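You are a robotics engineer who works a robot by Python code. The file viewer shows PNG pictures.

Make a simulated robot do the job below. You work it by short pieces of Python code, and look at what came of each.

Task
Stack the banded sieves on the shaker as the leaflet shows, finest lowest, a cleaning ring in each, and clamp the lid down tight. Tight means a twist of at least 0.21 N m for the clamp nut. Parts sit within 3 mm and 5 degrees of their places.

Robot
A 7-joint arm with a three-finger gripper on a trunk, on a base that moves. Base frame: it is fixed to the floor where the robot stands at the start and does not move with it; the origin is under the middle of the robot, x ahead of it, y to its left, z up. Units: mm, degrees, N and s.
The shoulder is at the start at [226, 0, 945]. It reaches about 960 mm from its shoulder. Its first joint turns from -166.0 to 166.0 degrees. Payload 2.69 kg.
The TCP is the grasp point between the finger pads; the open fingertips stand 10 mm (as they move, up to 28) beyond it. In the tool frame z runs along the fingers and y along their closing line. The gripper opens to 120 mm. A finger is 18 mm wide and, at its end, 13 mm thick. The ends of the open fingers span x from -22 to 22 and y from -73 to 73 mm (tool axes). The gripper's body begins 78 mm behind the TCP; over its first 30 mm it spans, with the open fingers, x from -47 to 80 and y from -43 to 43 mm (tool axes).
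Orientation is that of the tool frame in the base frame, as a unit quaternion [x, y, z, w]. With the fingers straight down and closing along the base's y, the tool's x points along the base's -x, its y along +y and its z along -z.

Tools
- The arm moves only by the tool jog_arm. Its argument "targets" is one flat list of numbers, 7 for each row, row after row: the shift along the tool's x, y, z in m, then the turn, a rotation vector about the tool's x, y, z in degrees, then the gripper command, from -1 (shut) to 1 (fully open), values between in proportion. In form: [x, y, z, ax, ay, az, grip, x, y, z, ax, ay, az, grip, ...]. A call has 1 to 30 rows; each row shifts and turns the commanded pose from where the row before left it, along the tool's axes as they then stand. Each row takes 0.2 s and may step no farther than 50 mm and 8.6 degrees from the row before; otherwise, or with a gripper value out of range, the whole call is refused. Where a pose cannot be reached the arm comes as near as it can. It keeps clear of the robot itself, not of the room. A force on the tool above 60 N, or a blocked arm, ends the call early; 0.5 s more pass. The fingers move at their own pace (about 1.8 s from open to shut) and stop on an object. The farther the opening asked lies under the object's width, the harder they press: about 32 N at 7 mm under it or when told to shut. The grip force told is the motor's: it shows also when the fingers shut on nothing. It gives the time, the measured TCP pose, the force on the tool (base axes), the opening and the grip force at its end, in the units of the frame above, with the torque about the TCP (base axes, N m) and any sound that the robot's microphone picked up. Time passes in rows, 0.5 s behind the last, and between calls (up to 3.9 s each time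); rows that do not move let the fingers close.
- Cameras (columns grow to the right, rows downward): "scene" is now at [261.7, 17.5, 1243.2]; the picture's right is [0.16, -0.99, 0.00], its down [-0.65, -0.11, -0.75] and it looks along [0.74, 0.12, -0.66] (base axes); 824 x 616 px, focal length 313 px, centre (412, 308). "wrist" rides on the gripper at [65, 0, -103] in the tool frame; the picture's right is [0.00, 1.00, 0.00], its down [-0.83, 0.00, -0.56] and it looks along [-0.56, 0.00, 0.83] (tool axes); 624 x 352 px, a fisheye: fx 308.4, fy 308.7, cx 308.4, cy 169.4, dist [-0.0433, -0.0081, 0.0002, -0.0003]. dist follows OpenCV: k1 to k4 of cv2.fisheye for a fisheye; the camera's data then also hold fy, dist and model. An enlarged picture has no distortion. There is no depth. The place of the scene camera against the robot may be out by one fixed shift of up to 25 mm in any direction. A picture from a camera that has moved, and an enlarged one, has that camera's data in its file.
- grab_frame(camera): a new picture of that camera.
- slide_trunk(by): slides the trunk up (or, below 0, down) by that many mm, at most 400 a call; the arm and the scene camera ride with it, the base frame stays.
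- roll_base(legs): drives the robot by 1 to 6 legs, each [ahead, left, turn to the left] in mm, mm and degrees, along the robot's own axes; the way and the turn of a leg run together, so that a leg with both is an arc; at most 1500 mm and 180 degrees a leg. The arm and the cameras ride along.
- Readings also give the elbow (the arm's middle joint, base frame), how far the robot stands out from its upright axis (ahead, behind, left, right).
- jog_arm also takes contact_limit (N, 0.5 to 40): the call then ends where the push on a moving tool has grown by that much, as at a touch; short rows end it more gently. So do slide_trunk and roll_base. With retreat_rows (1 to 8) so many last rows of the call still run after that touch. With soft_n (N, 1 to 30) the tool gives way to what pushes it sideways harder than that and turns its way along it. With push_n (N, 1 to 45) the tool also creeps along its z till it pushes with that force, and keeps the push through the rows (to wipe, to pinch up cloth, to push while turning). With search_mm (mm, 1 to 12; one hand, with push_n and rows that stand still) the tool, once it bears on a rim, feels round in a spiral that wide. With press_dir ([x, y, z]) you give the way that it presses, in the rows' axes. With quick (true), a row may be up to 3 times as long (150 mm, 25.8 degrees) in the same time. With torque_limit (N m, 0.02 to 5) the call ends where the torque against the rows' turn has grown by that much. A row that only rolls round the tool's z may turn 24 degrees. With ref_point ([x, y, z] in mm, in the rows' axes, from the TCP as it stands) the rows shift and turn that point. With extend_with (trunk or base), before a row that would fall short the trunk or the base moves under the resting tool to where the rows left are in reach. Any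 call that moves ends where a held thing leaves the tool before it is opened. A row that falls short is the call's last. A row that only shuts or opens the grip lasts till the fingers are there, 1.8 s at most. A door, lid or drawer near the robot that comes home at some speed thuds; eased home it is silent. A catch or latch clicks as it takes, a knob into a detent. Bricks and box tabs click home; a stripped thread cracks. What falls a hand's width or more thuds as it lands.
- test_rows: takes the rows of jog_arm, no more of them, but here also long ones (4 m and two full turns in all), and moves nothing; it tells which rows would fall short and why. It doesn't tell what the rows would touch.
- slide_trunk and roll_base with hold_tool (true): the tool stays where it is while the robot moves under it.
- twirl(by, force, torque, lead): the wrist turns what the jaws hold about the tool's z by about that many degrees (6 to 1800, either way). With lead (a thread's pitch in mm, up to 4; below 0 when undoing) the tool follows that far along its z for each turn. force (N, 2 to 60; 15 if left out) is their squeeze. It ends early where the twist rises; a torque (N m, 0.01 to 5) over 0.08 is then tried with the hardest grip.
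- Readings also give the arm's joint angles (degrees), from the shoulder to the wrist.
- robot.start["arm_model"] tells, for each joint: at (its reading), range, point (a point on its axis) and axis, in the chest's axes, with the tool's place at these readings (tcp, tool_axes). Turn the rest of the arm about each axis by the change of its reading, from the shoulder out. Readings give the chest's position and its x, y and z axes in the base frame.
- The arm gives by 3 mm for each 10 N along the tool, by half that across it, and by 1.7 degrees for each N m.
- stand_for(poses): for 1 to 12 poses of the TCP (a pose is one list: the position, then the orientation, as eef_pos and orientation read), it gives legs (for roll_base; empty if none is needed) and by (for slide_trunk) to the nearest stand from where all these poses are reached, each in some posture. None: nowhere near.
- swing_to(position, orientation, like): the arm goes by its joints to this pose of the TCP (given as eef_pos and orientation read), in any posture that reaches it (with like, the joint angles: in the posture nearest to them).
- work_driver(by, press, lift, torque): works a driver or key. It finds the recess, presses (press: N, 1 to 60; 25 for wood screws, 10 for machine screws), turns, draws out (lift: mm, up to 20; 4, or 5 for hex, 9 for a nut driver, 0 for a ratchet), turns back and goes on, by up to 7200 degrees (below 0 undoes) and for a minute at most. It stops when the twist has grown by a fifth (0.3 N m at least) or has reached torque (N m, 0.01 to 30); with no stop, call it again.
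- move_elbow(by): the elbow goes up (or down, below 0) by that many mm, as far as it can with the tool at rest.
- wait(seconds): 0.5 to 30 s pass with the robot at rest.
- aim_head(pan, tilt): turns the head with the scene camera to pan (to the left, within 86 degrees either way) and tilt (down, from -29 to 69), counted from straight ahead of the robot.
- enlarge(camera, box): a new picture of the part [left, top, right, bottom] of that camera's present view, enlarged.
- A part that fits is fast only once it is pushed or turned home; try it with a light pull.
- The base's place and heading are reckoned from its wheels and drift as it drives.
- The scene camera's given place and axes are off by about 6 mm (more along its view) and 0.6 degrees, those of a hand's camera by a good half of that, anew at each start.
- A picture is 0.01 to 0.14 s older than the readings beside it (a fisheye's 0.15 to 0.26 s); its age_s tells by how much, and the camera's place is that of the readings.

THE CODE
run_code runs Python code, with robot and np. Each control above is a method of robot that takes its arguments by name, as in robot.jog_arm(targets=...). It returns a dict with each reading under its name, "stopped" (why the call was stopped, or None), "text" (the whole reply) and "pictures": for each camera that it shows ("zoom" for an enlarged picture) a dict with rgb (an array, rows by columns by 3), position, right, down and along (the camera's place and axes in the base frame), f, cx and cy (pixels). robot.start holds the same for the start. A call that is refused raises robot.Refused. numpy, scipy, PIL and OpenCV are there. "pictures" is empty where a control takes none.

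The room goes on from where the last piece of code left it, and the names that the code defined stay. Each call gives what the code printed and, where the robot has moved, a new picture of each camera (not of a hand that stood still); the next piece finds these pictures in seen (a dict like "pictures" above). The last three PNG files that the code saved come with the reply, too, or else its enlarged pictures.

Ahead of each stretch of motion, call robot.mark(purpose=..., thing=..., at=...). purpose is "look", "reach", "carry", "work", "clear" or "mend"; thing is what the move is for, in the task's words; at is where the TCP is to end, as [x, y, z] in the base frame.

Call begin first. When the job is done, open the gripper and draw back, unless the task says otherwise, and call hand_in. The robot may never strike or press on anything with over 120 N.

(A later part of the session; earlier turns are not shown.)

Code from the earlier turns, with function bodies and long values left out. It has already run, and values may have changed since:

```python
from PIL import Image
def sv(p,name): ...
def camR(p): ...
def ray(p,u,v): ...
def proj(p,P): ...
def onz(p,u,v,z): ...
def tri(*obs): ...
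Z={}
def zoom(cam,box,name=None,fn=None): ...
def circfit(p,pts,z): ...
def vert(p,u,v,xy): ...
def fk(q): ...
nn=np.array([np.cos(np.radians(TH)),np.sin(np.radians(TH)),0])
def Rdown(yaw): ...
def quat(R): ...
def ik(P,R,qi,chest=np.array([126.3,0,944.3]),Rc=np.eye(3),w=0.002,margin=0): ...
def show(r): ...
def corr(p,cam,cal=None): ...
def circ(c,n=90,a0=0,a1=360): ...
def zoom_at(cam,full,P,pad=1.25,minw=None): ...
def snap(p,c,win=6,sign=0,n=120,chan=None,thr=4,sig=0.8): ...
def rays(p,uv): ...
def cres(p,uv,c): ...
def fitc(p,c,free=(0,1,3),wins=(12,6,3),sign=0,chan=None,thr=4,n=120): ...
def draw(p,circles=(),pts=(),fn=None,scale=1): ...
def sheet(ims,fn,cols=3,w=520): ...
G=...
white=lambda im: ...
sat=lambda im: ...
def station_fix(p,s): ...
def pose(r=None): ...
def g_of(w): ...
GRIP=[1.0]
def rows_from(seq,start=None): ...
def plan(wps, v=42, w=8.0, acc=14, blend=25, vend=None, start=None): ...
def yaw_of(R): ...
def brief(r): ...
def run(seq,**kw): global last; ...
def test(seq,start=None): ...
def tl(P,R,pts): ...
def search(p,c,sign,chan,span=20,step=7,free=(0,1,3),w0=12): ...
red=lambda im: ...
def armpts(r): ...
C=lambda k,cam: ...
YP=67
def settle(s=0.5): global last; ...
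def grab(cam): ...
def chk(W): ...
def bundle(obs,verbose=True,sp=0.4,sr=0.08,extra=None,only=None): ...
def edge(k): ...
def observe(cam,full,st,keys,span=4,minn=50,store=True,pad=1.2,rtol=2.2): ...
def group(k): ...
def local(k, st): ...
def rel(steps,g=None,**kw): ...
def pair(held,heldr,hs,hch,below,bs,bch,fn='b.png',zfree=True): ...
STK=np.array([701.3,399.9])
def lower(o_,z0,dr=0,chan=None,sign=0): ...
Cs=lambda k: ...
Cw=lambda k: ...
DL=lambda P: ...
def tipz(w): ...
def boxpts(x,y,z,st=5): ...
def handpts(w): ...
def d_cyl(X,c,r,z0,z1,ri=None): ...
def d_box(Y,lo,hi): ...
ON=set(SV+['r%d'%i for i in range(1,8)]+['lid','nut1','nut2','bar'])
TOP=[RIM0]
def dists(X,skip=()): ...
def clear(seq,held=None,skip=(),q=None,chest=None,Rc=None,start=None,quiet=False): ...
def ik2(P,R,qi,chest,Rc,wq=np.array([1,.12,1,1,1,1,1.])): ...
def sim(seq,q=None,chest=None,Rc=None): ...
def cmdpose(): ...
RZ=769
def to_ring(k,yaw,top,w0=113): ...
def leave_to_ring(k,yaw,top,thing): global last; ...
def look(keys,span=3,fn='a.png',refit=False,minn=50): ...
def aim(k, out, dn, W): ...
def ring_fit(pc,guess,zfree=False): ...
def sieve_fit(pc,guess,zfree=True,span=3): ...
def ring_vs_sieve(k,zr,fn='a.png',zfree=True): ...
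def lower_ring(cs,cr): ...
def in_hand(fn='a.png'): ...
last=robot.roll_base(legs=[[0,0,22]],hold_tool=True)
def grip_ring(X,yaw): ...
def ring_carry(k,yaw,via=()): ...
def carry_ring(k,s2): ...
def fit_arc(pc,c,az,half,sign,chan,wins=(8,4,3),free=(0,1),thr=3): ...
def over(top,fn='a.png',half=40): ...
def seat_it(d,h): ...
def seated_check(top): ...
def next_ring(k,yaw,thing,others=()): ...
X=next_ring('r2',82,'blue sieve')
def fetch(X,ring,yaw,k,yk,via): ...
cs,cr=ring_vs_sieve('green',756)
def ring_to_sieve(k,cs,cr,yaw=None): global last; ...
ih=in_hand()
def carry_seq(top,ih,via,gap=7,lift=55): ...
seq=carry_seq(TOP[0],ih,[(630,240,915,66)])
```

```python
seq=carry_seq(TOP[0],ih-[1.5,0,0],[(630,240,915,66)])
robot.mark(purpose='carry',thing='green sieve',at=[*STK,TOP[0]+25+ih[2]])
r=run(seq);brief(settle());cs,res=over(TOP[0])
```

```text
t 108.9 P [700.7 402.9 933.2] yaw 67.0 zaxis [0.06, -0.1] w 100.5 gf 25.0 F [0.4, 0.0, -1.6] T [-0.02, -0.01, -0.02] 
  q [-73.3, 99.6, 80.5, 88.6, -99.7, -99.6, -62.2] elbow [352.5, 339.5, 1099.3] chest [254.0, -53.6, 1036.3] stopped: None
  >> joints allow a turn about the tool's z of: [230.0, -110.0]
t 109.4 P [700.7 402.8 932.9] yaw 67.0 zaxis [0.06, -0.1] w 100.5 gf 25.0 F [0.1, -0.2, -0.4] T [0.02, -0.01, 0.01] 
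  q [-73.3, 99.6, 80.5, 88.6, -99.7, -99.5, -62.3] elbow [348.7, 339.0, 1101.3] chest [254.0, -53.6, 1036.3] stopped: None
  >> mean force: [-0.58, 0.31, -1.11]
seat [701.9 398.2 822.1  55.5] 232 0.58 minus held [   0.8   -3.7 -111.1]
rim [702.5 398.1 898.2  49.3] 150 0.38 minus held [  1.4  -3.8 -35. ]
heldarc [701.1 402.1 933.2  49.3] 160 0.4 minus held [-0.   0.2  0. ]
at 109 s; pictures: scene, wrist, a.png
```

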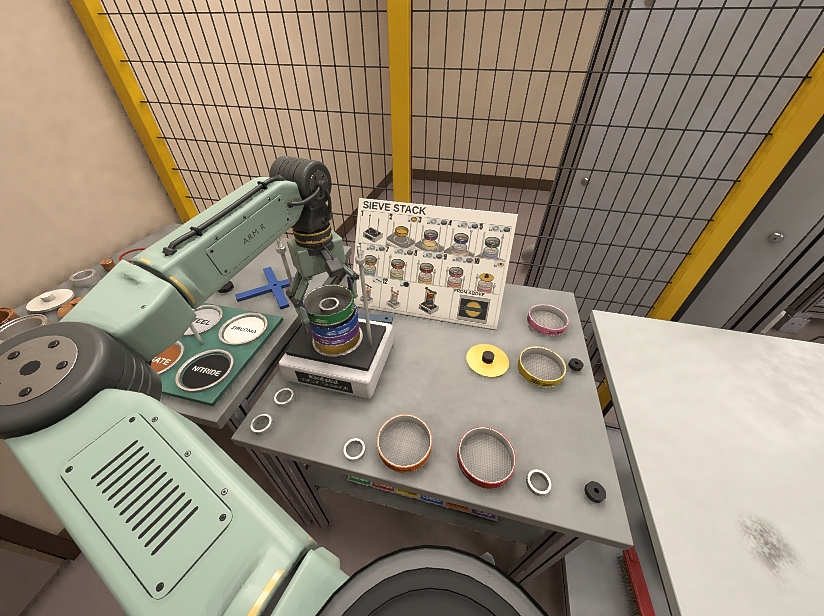

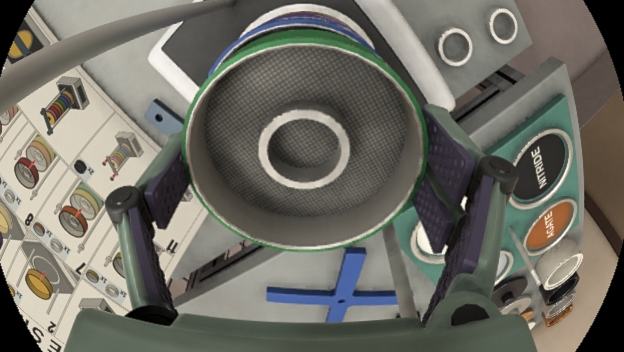

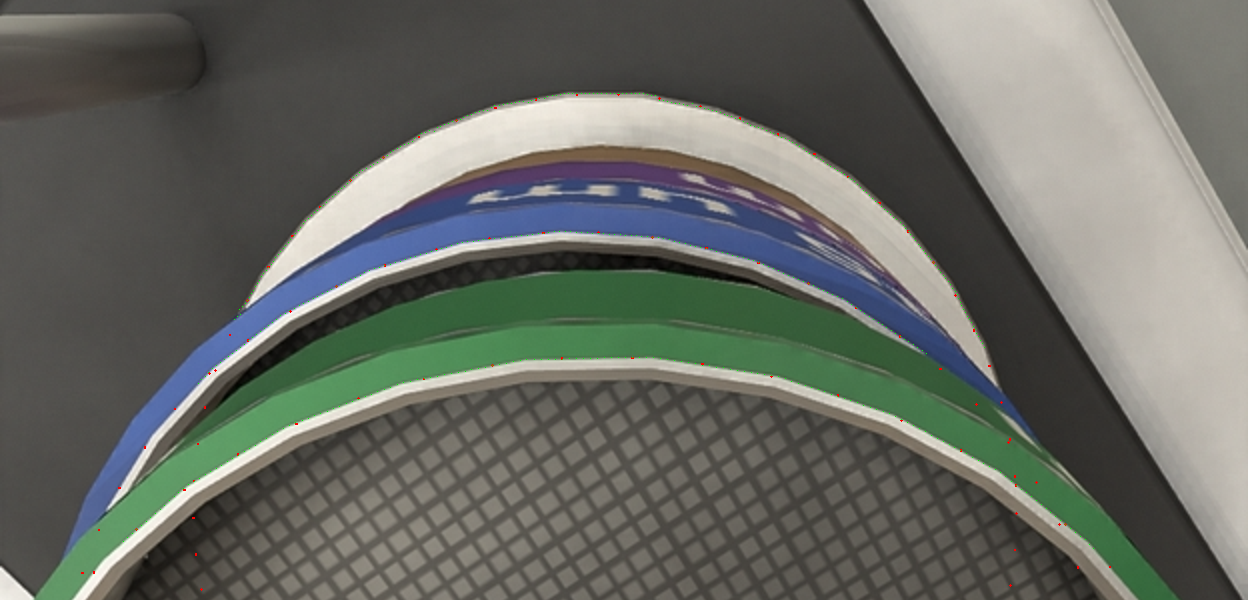

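```python
STK=np.array([701.9,398.5])
r=seat_it((0.9,-3.4),10.0);cs=seated_check(TOP[0])
```

```text
t 111.4 P [701.8 397.3 923.1] yaw 67.0 zaxis [-0.03, -0.16] w 100.5 gf 25.5 F [0.1, 0.1, 0.3] T [0.07, 0.04, 0.02] 
  q [-73.3, 98.7, 80.9, 89.7, -98.9, -99.1, -63.1] elbow [351.1, 342.6, 1095.6] chest [254.0, -53.6, 1036.3] stopped: stopped in row 7: the force on the tool changed by as much as was asked; the commanded pose now lies on the row's line, as far along as the tool got
  >> joints allow a turn about the tool's z of: [230.0, -110.0]
  >> stopped in row 7: the force on the tool changed by as much as was asked; the commanded pose now lies on the row's line, as far along as the tool got
t 111.9 P [701.8 397.3 923.1] yaw 67.0 zaxis [-0.03, -0.16] w 100.5 gf 25.8 F [-0.2, 0.2, 0.6] T [0.04, 0.04, 0.01] 
  q [-73.3, 98.7, 80.9, 89.7, -98.9, -99.1, -63.2] elbow [351.1, 342.6, 1095.6] chest [254.0, -53.6, 1036.3] stopped: None
  >> mean force: [0.2, 0.09, 0.04]
seat [701.5 397.7 822.1  55.5] 239 0.63 minus held [  -0.5    1.  -101.2]
heldarc [702.  396.9 923.3  49.3] 160 0.41 minus held [-0.   0.1  0. ]
sieve in tool [ 1.  -0.1 -0.2] 116 0.26 sieve-ring [-0.1  0.1 11.5] 120 0.08
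rim z 923.2634729161389
at 112 s; pictures: scene, wrist, b.png
```

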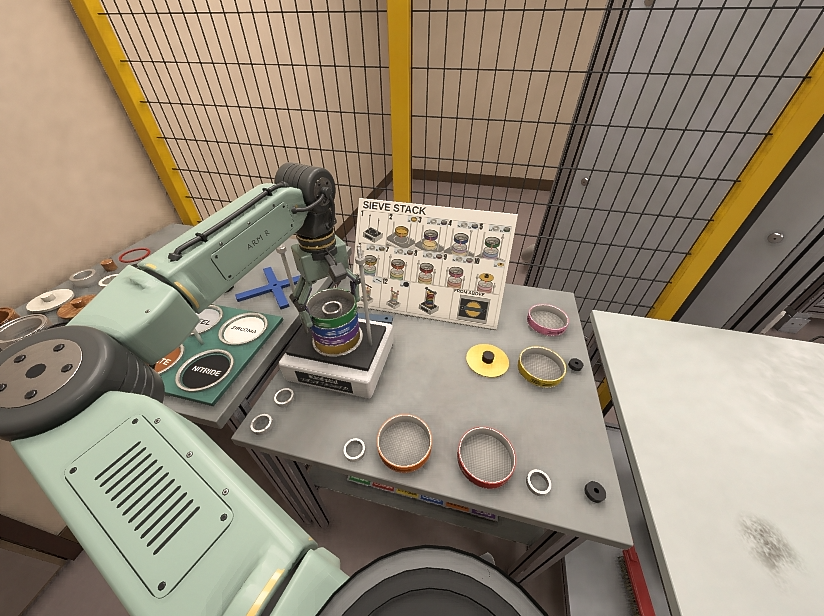

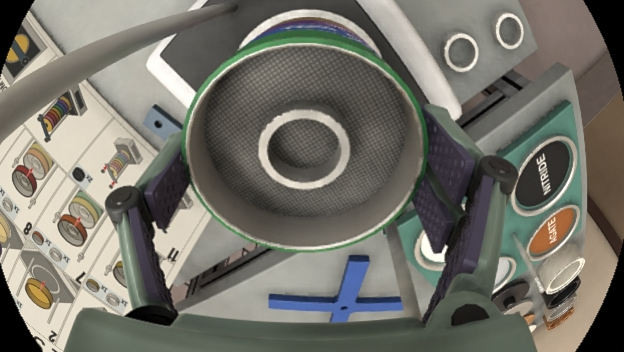

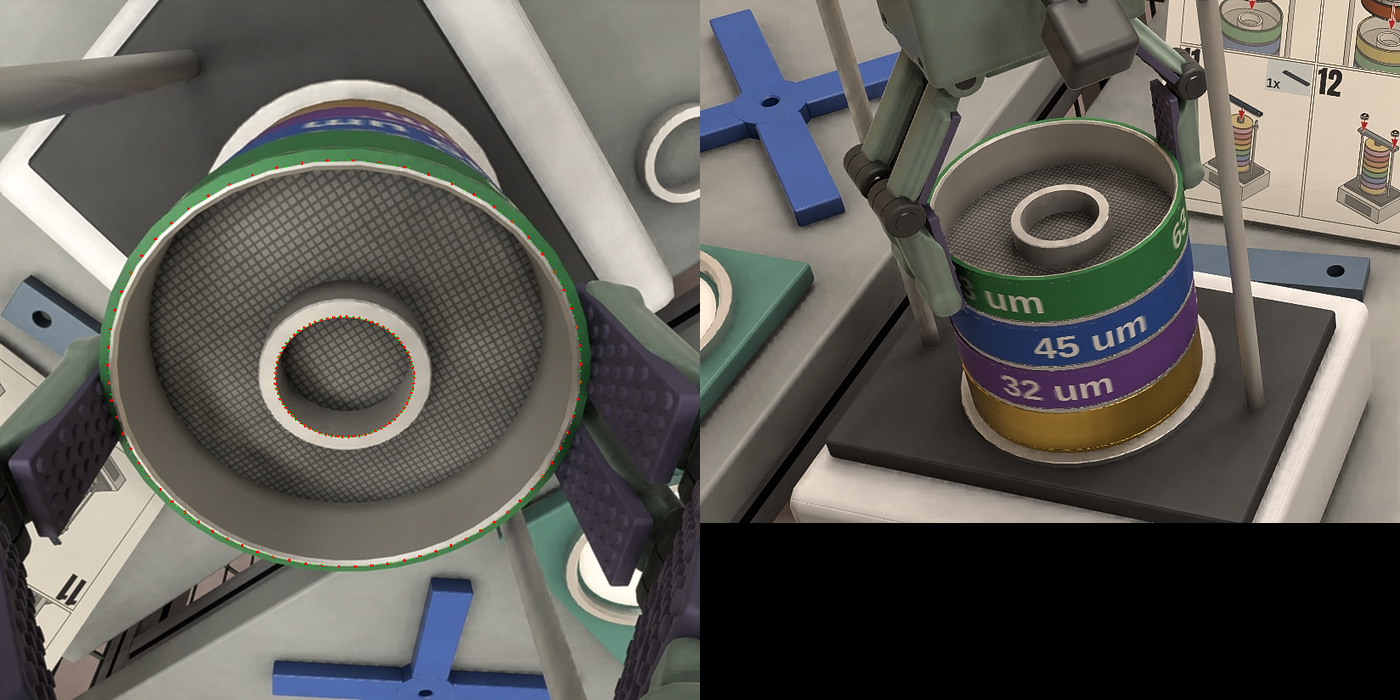

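```python
TOP[0]=923.3
X=next_ring('r1',55,'green sieve')
```

```text
15 rows; hand [('stack', (4.6, 0)), ('rodR', (10.2, 2)), ('rodL', (16.2, 0)), ('r1', (23.5, 14)), ('r6', (28.3, 14))] 
   arm [('rodL', (80, 0)), ('rodR', (82, 0)), ('stack', (158, 14))] ikerr 0.2 end q [-105.9   98.1   95.7  111.3  -95.6  -81.7  -37.8] elbow [ 156.7  287.5 1083.7]
every row is in reach
t 116.8 P [489.1 427.5 802. ] yaw 54.9 zaxis [0.36, 0.06] w 55.6 gf 0.0 F [-0.7, 0.9, -0.3] T [0.01, -0.01, 0.01] 
  q [-106.2, 87.9, 88.8, 111.1, -88.5, -91.7, -37.9] elbow [156.1, 289.7, 1027.1] chest [253.1, -54.6, 1037.8] stopped: None
  >> joints allow a turn about the tool's z of: [210.0, -130.0]
t 117.3 P [489.1 427.6 802.2] yaw 54.9 zaxis [0.36, 0.06] w 55.6 gf 0.1 F [-0.3, 0.6, -0.3] T [-0.01, 0.03, -0.02] 
  q [-106.2, 87.9, 88.8, 111.1, -88.5, -91.7, -38.0] elbow [156.1, 289.7, 1027.1] chest [253.2, -54.6, 1037.8] stopped: None
  >> mean force: [0.07, 0.5, 0.41]
r1 wrist [487.7 426.7 750.7  20. ] was [487.2 426.7 750.7  19.9] 105 0.29 
cam - reading [-0.1 -1.4  0.3]
r1 seen [487.5 427.1 751.2] map [487.2 426.7 750.7]
at 117 s; pictures: scene, wrist, a.png
```

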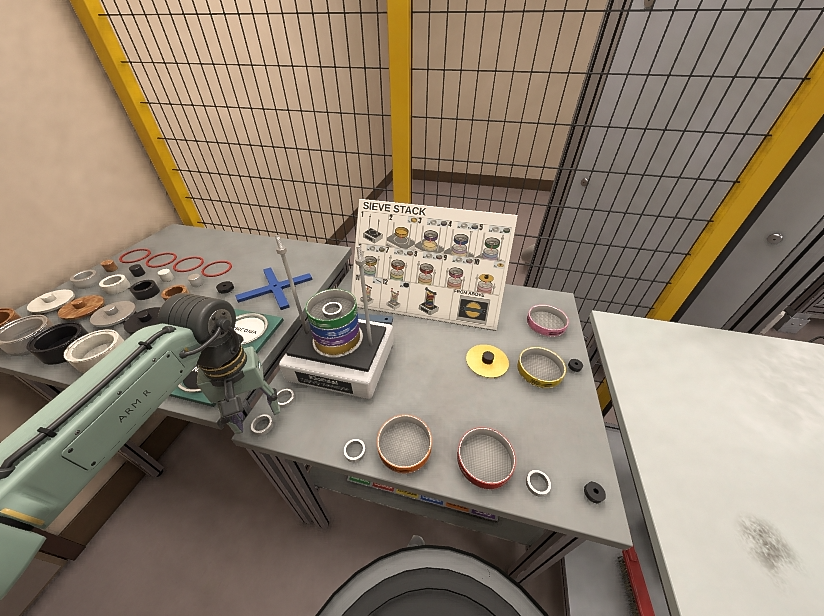

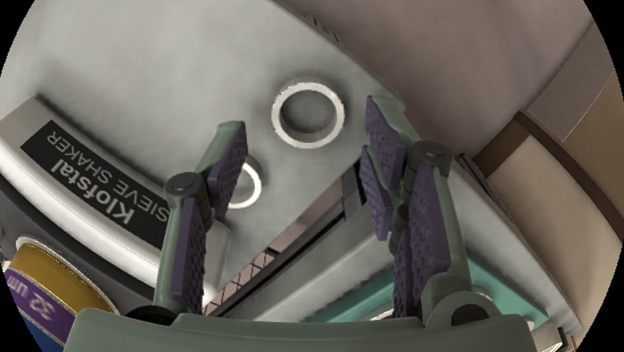

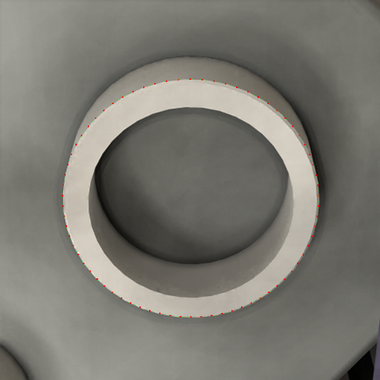

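```python
st=(np.array([X[0],X[1],RZ]),Rdown(55));c=G['yellow']
s2=plan([([X[0],X[1],818],Rdown(55),None,30),([610,210,828],Rdown(62),None),([c[0],c[1],812],Rdown(75),None)],blend=28,start=st)
clear([(a,b,g_of(34)) for a,b,_ in s2],held=(39,20,(18,30)),skip=['r1'],start=st)
```

```text
19 rows; hand [('yellow', (15.2, 17)), ('r6', (19.6, 0)), ('orange', (26.9, 10)), ('shaker', (31.3, 7)), ('lid', (39.4, 15))] 
   arm [('rodR', (76, 15)), ('stack', (110, 15)), ('rodL', (137, 3))] ikerr 0.2 end q [ -21.2   88.1   86.5   86.4  -87.8  -93.3 -118.3] elbow [ 633.3  202.1 1027.7]
at 117 s; pictures: none, as the robot has not moved
```

```python
cs,cr=fetch(X,'r1',55,'yellow',75,[(610,210,828,62)])
```

```text
t 119.4 P [485.3 425.6 770.1] yaw 55.4 zaxis [-0.15, -0.21] w 39.3 gf 18.3 F [0.1, -0.4, -0.2] T [0.01, 0.01, 0.0] 
  q [-106.5, 86.5, 92.2, 110.9, -86.1, -89.4, -38.1] elbow [156.2, 287.6, 1012.7] chest [254.7, -54.5, 1034.7] stopped: None
  >> mean force: [-0.06, 0.08, -0.17]
  >> joints allow a turn about the tool's z of: [210.0, -140.0]
19 rows; hand [('yellow', (15.2, 17)), ('r6', (22.2, 0)), ('orange', (26.9, 10)), ('shaker', (31.9, 6)), ('lid', (39.4, 15))] 
   arm [('rodR', (75, 15)), ('stack', (103, 15)), ('rodL', (139, 3))] ikerr 0.2 end q [ -21.2   86.8   84.7   86.7  -86.5  -95.1 -118.4] elbow [ 634.6  202.1 1017.7]
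every row is in reach
t 123.8 P [918.7 -19.5 808.6] yaw 74.5 zaxis [0.07, -0.09] w 39.3 gf 18.3 F [-0.1, 0.7, -0.3] T [0.01, -0.01, 0.02] 
  q [-21.4, 90.7, 89.8, 86.9, -90.8, -90.1, -118.2] elbow [633.9, 205.1, 1041.2] chest [254.3, -54.2, 1038.9] stopped: None
  >> joints allow a turn about the tool's z of: [290.0, -50.0]
t 124.3 P [918.5 -19.9 807.1] yaw 74.5 zaxis [0.07, -0.09] w 39.3 gf 18.6 F [-0.2, -1.0, -0.2] T [-0.01, 0.01, -0.01] 
  q [-21.4, 90.6, 89.9, 86.9, -90.7, -90.1, -118.2] elbow [633.9, 205.1, 1041.2] chest [254.4, -54.2, 1038.9] stopped: None
  >> mean force: [-0.14, 0.04, 0.01]
sieve [918.5 -20.3 768.6  49.3] 92 0.24 ring [918.8 -17.8 790.8  15.9] 112 0.19 sieve-ring [ -0.3  -2.5 -22.2]
at 124 s; pictures: scene, wrist, a.png
```

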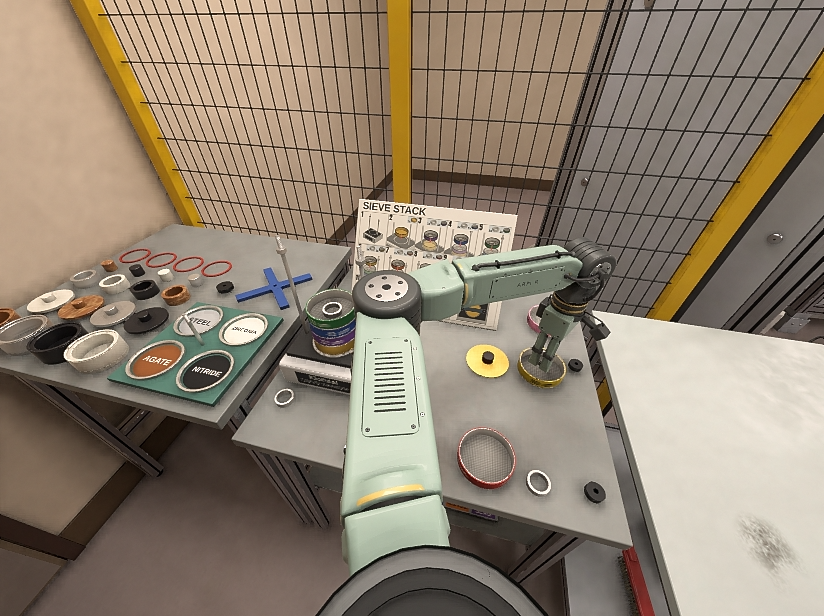

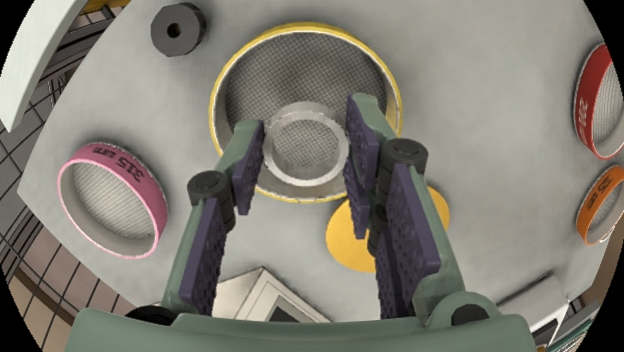

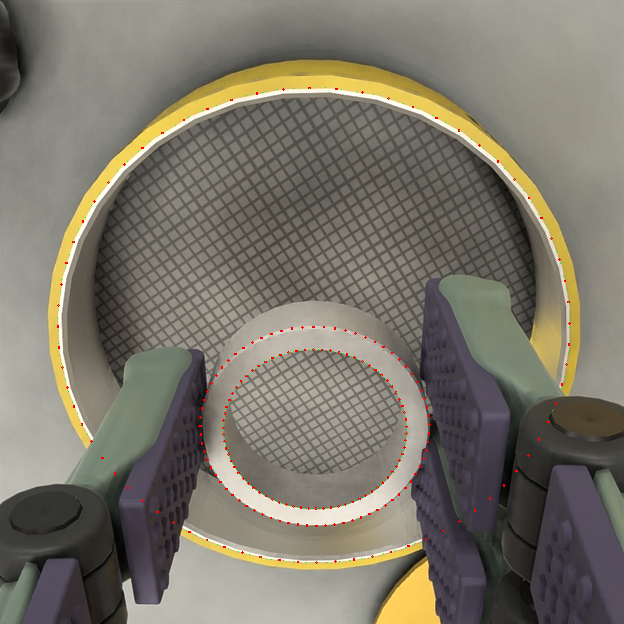

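```python
Z['wnut2a']=zoom('wrist',[125,0,235,90],fn='b.png');Z['wpinka']=zoom('wrist',[45,130,180,270])
r=lower_ring(cs,cr);brief(settle())
cs,cr=ring_vs_sieve('yellow',756)
Z['wnut2b']=zoom('wrist',[100,0,210,110],fn='c.png')
```

```text
t 127.0 P [917.7 -22.2 777. ] yaw 74.5 zaxis [0.07, -0.09] w 39.3 gf 18.9 F [0.5, -0.6, -0.2] T [0.02, 0.02, 0.03] 
  q [-21.2, 88.5, 92.4, 86.8, -88.8, -87.5, -118.5] elbow [633.9, 203.6, 1027.2] chest [254.3, -54.2, 1038.8] stopped: stopped in row 7: the force on the tool changed by as much as was asked; the commanded pose now lies on the row's line, as far along as the tool got
  >> joints allow a turn about the tool's z of: [290.0, -50.0]
  >> stopped in row 7: the force on the tool changed by as much as was asked; the commanded pose now lies on the row's line, as far along as the tool got
t 127.5 P [918.1 -22.6 777.3] yaw 74.5 zaxis [0.07, -0.09] w 39.3 gf 19.0 F [0.3, -0.4, -0.2] T [0.02, -0.03, 0.01] 
  q [-21.2, 88.6, 92.3, 86.9, -88.9, -87.6, -118.5] elbow [632.8, 200.8, 1028.6] chest [254.4, -54.2, 1038.9] stopped: None
  >> mean force: [0.18, 0.13, -0.34]
sieve [918.7 -18.9 769.6  49.3] 83 0.24 ring [918.6 -18.7 760.   15.9] 120 0.09 sieve-ring [ 0.  -0.2  9.7]
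at 128 s; pictures: scene, wrist, b.png, a.png, c.png
```

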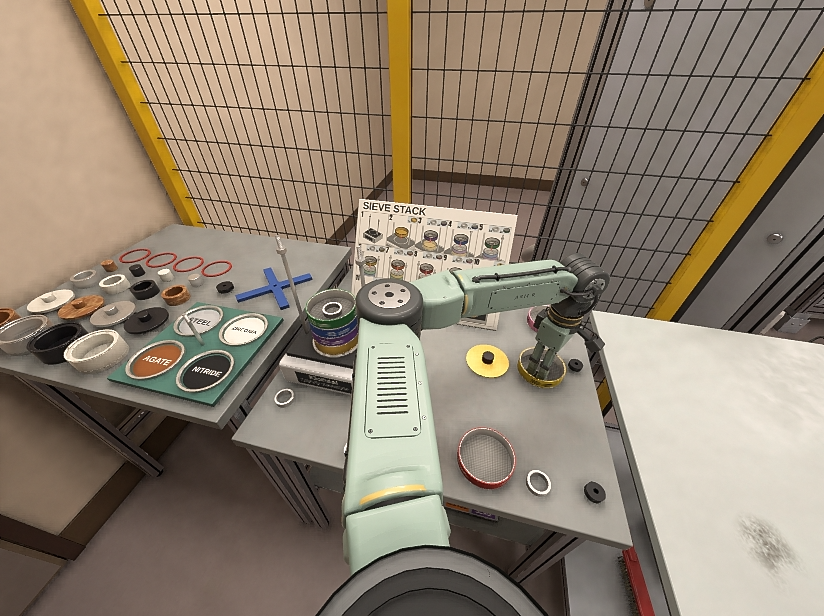

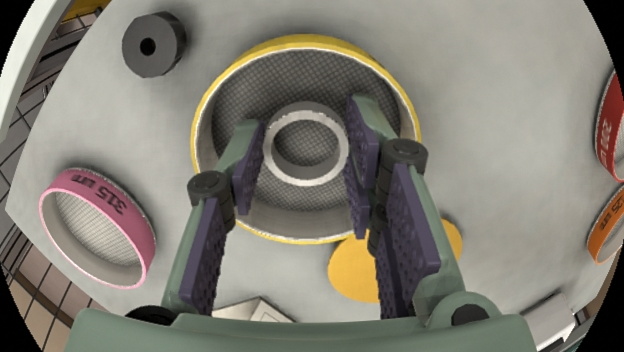

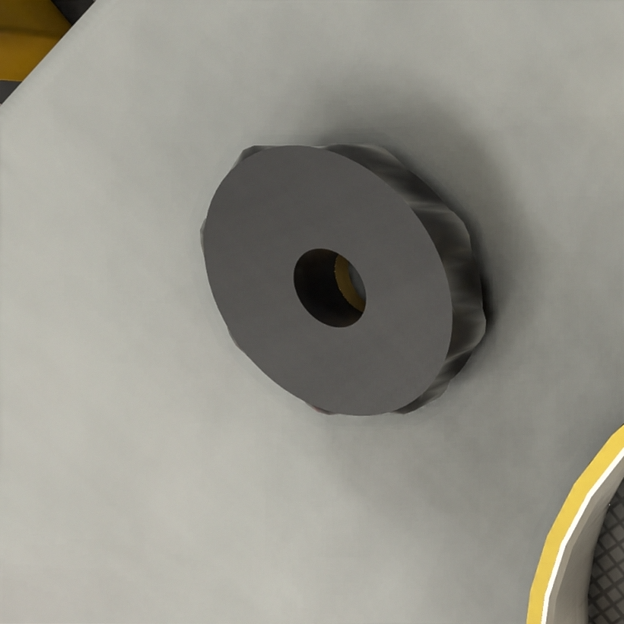

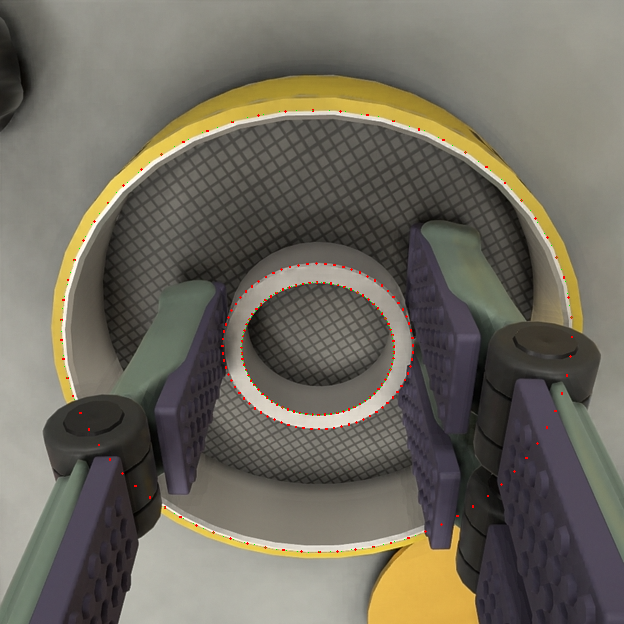

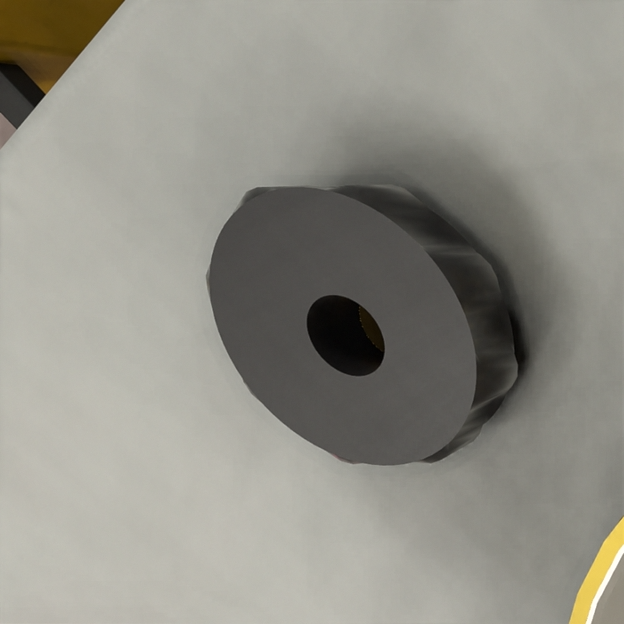

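```python
ring_to_sieve('yellow',cs,cr)
brief(settle());ih=in_hand()
ON.discard('yellow')
seq=carry_seq(TOP[0],ih-[1,0,0],[(650,205,940,68)])
clear(seq,held=(100,51.5,(ih[2],ih[2]+29)));test(seq)
```

```text
t 131.0 P [917.4 -21.1 806. ] yaw 74.5 zaxis [-0.09, -0.07] w 119.8 gf 0.0 F [1.4, 1.1, 0.2] T [0.0, 0.02, 0.0] 
  q [-21.4, 90.2, 89.8, 87.2, -90.3, -90.2, -118.5] elbow [634.1, 204.2, 1040.3] chest [254.4, -54.2, 1038.8] stopped: None
  >> mean force: [0.04, -0.13, -0.05]
  >> joints allow a turn about the tool's z of: [290.0, -50.0]
t 133.2 P [917.5 -21.7 767.6] yaw 74.5 zaxis [0.07, -0.09] w 100.3 gf 25.5 F [-0.8, 0.3, 0.9] T [0.0, 0.02, 0.02] 
  q [-21.3, 87.6, 92.6, 86.9, -87.9, -87.2, -118.5] elbow [633.9, 204.7, 1022.7] chest [254.4, -54.2, 1038.9] stopped: None
  >> mean force: [-0.2, -0.06, 0.0]
  >> joints allow a turn about the tool's z of: [290.0, -50.0]
t 133.7 P [917.5 -21.7 767.6] yaw 74.5 zaxis [0.07, -0.09] w 100.3 gf 25.3 F [0.4, 0.1, 1.3] T [0.0, -0.01, 0.0] 
  q [-21.2, 87.6, 92.6, 86.9, -87.9, -87.2, -118.5] elbow [633.9, 204.7, 1022.7] chest [254.4, -54.2, 1038.9] stopped: None
  >> mean force: [-0.18, -0.12, 0.03]
sieve in tool [-1.9 -0.1  0.3] 120 0.21 sieve-ring [ 0.2  0.2 11.2] 120 0.09
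21 rows; hand [('stack', (7.4, 20)), ('rodR', (10.6, 19)), ('rodL', (16.2, 20)), ('nut2', (21.1, 0)), ('lid', (22.8, 0))] 
   arm [('rodR', (74, 4)), ('rodL', (90, 20)), ('stack', (111, 4))] ikerr 0.1 end q [ -68.8   89.1   65.6   87.9  -88.1 -114.4  -63.7] elbow [ 375.7  343.4 1047.9]
21 rows: every row is in reach
at 134 s; pictures: scene, wrist, a.png
```

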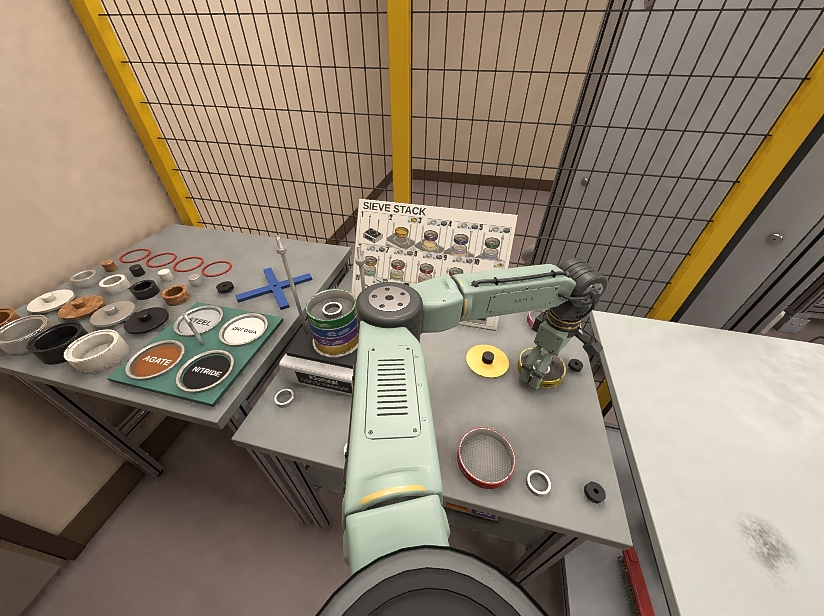

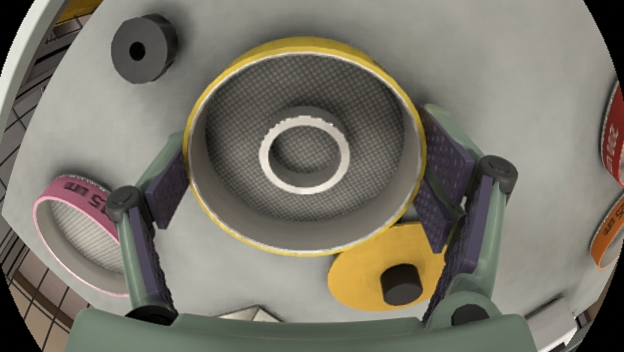

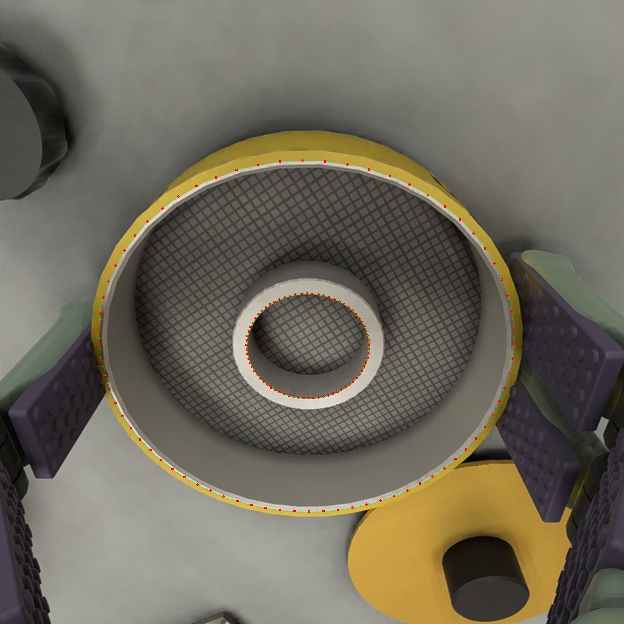

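```python
Z['wlid_a']=zoom('wrist',[320,205,460,325])
robot.mark(purpose='carry',thing='yellow sieve',at=[*STK,TOP[0]+25+ih[2]])
r=run(seq);brief(settle());cs,res=over(TOP[0])
```

```text
t 138.3 P [702.4 395.3 961.2] yaw 67.3 zaxis [-0.32, 0.06] w 100.3 gf 25.4 F [0.6, -0.4, -0.1] T [0.03, -0.01, 0.01] 
  q [-72.9, 103.1, 80.0, 88.1, -102.9, -100.4, -63.0] elbow [352.5, 333.9, 1126.6] chest [254.5, -54.1, 1038.8] stopped: None
  >> joints allow a turn about the tool's z of: [230.0, -110.0]
t 138.8 P [702.2 395.1 961.3] yaw 67.3 zaxis [-0.32, 0.06] w 100.3 gf 25.3 F [-0.8, 0.4, -1.4] T [0.01, 0.02, 0.0] 
  q [-73.0, 103.1, 80.0, 88.2, -102.8, -100.4, -63.0] elbow [352.5, 333.9, 1126.6] chest [254.4, -54.2, 1038.8] stopped: None
  >> mean force: [-0.03, -0.12, -1.13]
seat [702.2 398.8 822.1  55.5] 240 0.36 minus held [  -1.6    1.8 -139.3]
rim [701.5 399.1 923.3  49.3] 83 0.95 minus held [ -2.3   2.1 -38.1]
heldarc [703.9 397.  961.4  49.3] 160 0.38 minus held [0. 0. 0.]
at 139 s; pictures: scene, wrist, a.png
```

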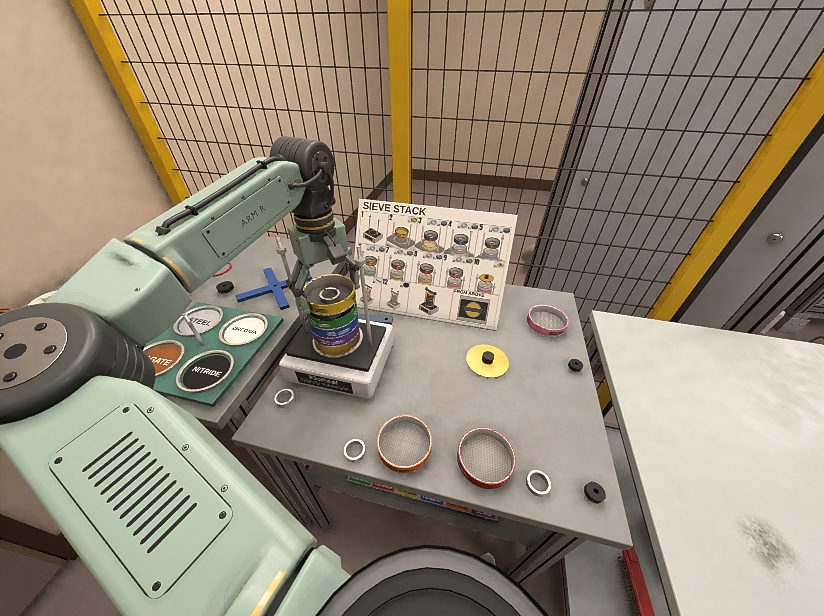

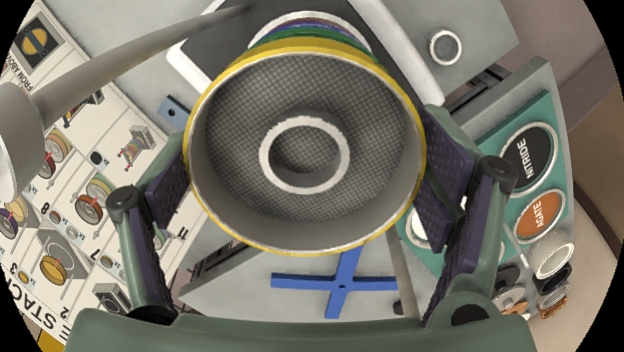

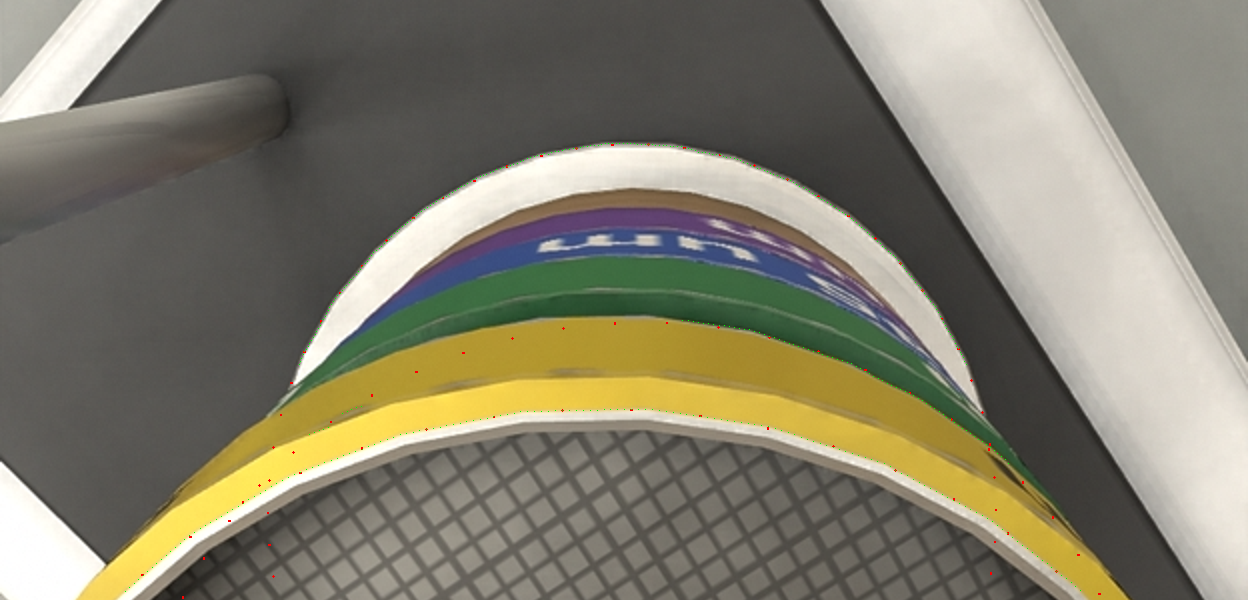

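```python
def over(top,fn='a.png',half=40,outer=True):
    P,R=pose();p=zoom('wrist',[160,0,455,295]);pc=corr(p,'wrist');az=yaw_of(R)+180
    cs,uvs,es=sieve_fit(pc,P+[0,0,-2])
    p2=zoom('wrist',[205,0,410,110]);pc=corr(p2,'wrist');res={}
    res['seat']=fit_arc(pc,[*STK,822.1,55.55],az,60,-1,white,wins=(14,6,3))
    c=res['seat'][0]
    if half: res['rim']=fit_arc(pc,[c[0]+.2,c[1]-.3,top,49.33],az,half,-1,white,wins=(7,4,3),thr=6)
    if outer:
        res['rimout']=fit_arc(pc,[c[0]+.2,c[1]-.3,top,51.7],az,36,-1,white,wins=(6,4,3),thr=2)
        res['heldout']=fit_arc(pc,[*cs[:3],51.7],az,36,-1,white,wins=(6,4,3),thr=2)
    for k,(c,uv,e) in res.items(): print(k,c,len(uv),round(e,2),'minus held',c[:3]-cs[:3])
    im=draw(pc,[v[0] for v in res.values()],np.concatenate([v[1] for v in res.values()]),None,scale=2);im.crop((0,250,1248,850)).save(fn)
    return cs,res
cs,res=over(TOP[0],half=0)
r=rel([(-1.5,1.8,-3),(0,0,-3.5)]);brief(settle());cs,res=over(TOP[0],half=0)
```

```text
seat [702.2 398.8 822.1  55.5] 240 0.36 minus held [  -1.6    1.8 -139.3]
rimout [703.  398.2 923.3  51.7] 133 0.52 minus held [ -0.9   1.2 -38.1]
heldout [703.7 397.5 961.4  51.7] 135 0.96 minus held [-0.2  0.5  0. ]
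t 139.5 P [699.4 398.3 956. ] yaw 67.3 zaxis [-0.32, 0.06] w 100.3 gf 25.0 F [0.1, -0.4, -1.2] T [-0.01, -0.01, 0.01] 
  q [-73.2, 102.5, 80.3, 88.3, -102.3, -100.1, -62.7] elbow [353.4, 336.2, 1124.5] chest [254.4, -54.1, 1038.8] stopped: None
  >> joints allow a turn about the tool's z of: [230.0, -110.0]
t 140.0 P [699.5 398.1 956.1] yaw 67.3 zaxis [-0.32, 0.06] w 100.3 gf 24.9 F [0.5, 0.3, -1.4] T [0.0, 0.01, -0.02] 
  q [-73.2, 102.5, 80.3, 88.4, -102.3, -100.1, -62.7] elbow [353.4, 336.2, 1124.5] chest [254.4, -54.2, 1038.8] stopped: None
  >> mean force: [0.05, -0.05, -0.9]
seat [701.7 398.3 822.1  55.5] 240 0.41 minus held [  -0.1   -0.9 -133.3]
rimout [702.3 397.7 923.3  51.7] 139 0.69 minus held [  0.6  -1.5 -32.1]
heldout [701.5 399.7 955.4  51.7] 125 0.89 minus held [-0.2  0.5  0. ]
at 140 s; pictures: scene, wrist, a.png
```

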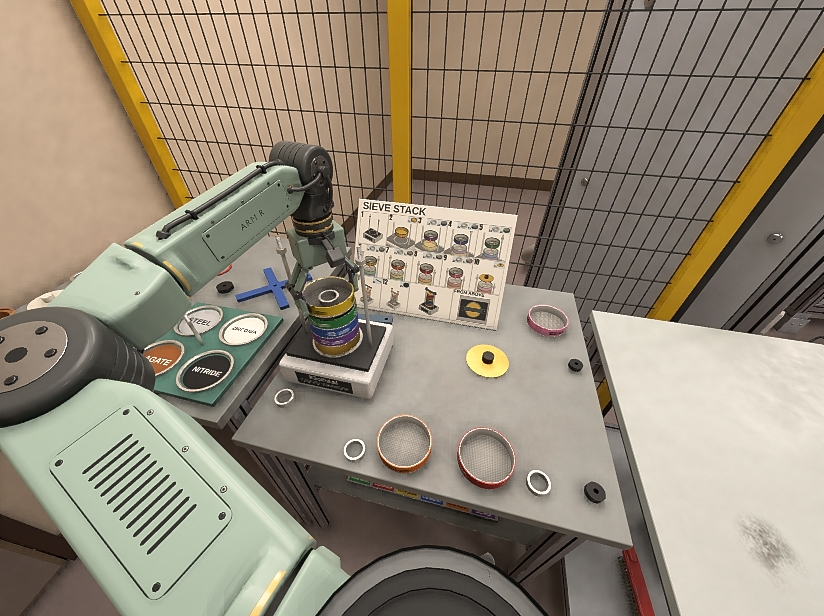

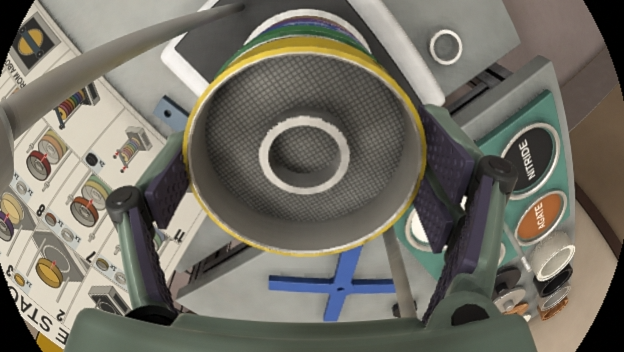

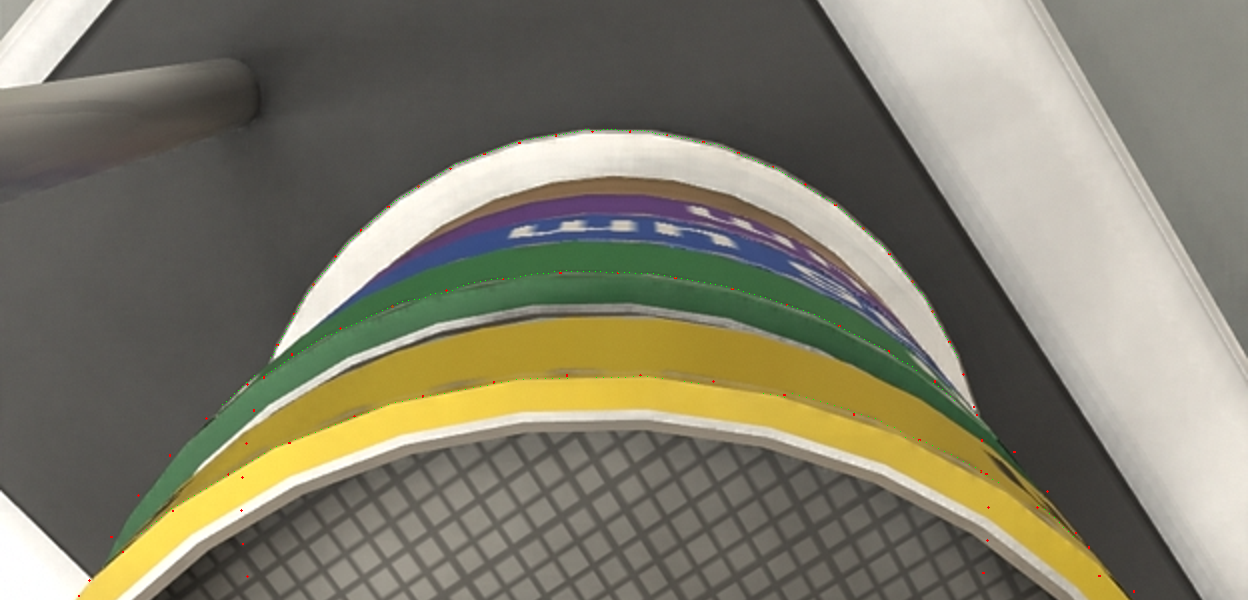

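```python
r=seat_it((0.3,-0.8),7.1)
def seated_check(top):
    brief(settle());cs,res=over(top,half=0,outer=False);ih=in_hand('b.png')
    S=grab('scene');p=zoom_at('scene',S,np.r_[circ([*STK,top+26,55]),circ([*STK,max(822,top-50),55])]);sv(p,'c.png')
    sheet([Image.open('b.png'),Image.open('c.png')],'b.png',2,700);import os;os.remove('c.png');os.remove('a.png')
    print('rim z',cs[2]);return cs
cs=seated_check(TOP[0])
```

```text
t 142.2 P [700.3 396.4 948.7] yaw 67.3 zaxis [-0.32, 0.06] w 100.3 gf 24.9 F [0.8, 0.2, -0.6] T [-0.07, -0.01, 0.0] 
  q [-73.4, 101.8, 80.5, 89.1, -101.7, -99.7, -63.1] elbow [353.0, 337.9, 1120.3] chest [254.4, -54.2, 1038.8] stopped: stopped in row 8: the force on the tool changed by as much as was asked; the commanded pose now lies on the row's line, as far along as the tool got
  >> joints allow a turn about the tool's z of: [230.0, -110.0]
  >> stopped in row 8: the force on the tool changed by as much as was asked; the commanded pose now lies on the row's line, as far along as the tool got
t 142.7 P [701.  396.9 950.8] yaw 67.3 zaxis [-0.32, 0.06] w 100.3 gf 25.5 F [-0.1, -1.0, -2.2] T [-0.03, 0.01, -0.03] 
  q [-73.3, 101.9, 80.4, 88.9, -101.7, -99.9, -63.1] elbow [351.6, 335.2, 1117.7] chest [254.4, -54.2, 1038.8] stopped: None
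  >> mean force: [0.1, -0.07, -1.35]
seat [702.1 398.3 822.1  55.5] 240 0.46 minus held [   0.2    0.2 -127.1]
sieve in tool [-2.2 -0.5  0.2] 120 0.21 sieve-ring [ 0.2  0.1 11.2] 120 0.08
rim z 949.2011272108406
at 143 s; pictures: scene, wrist, b.png
```

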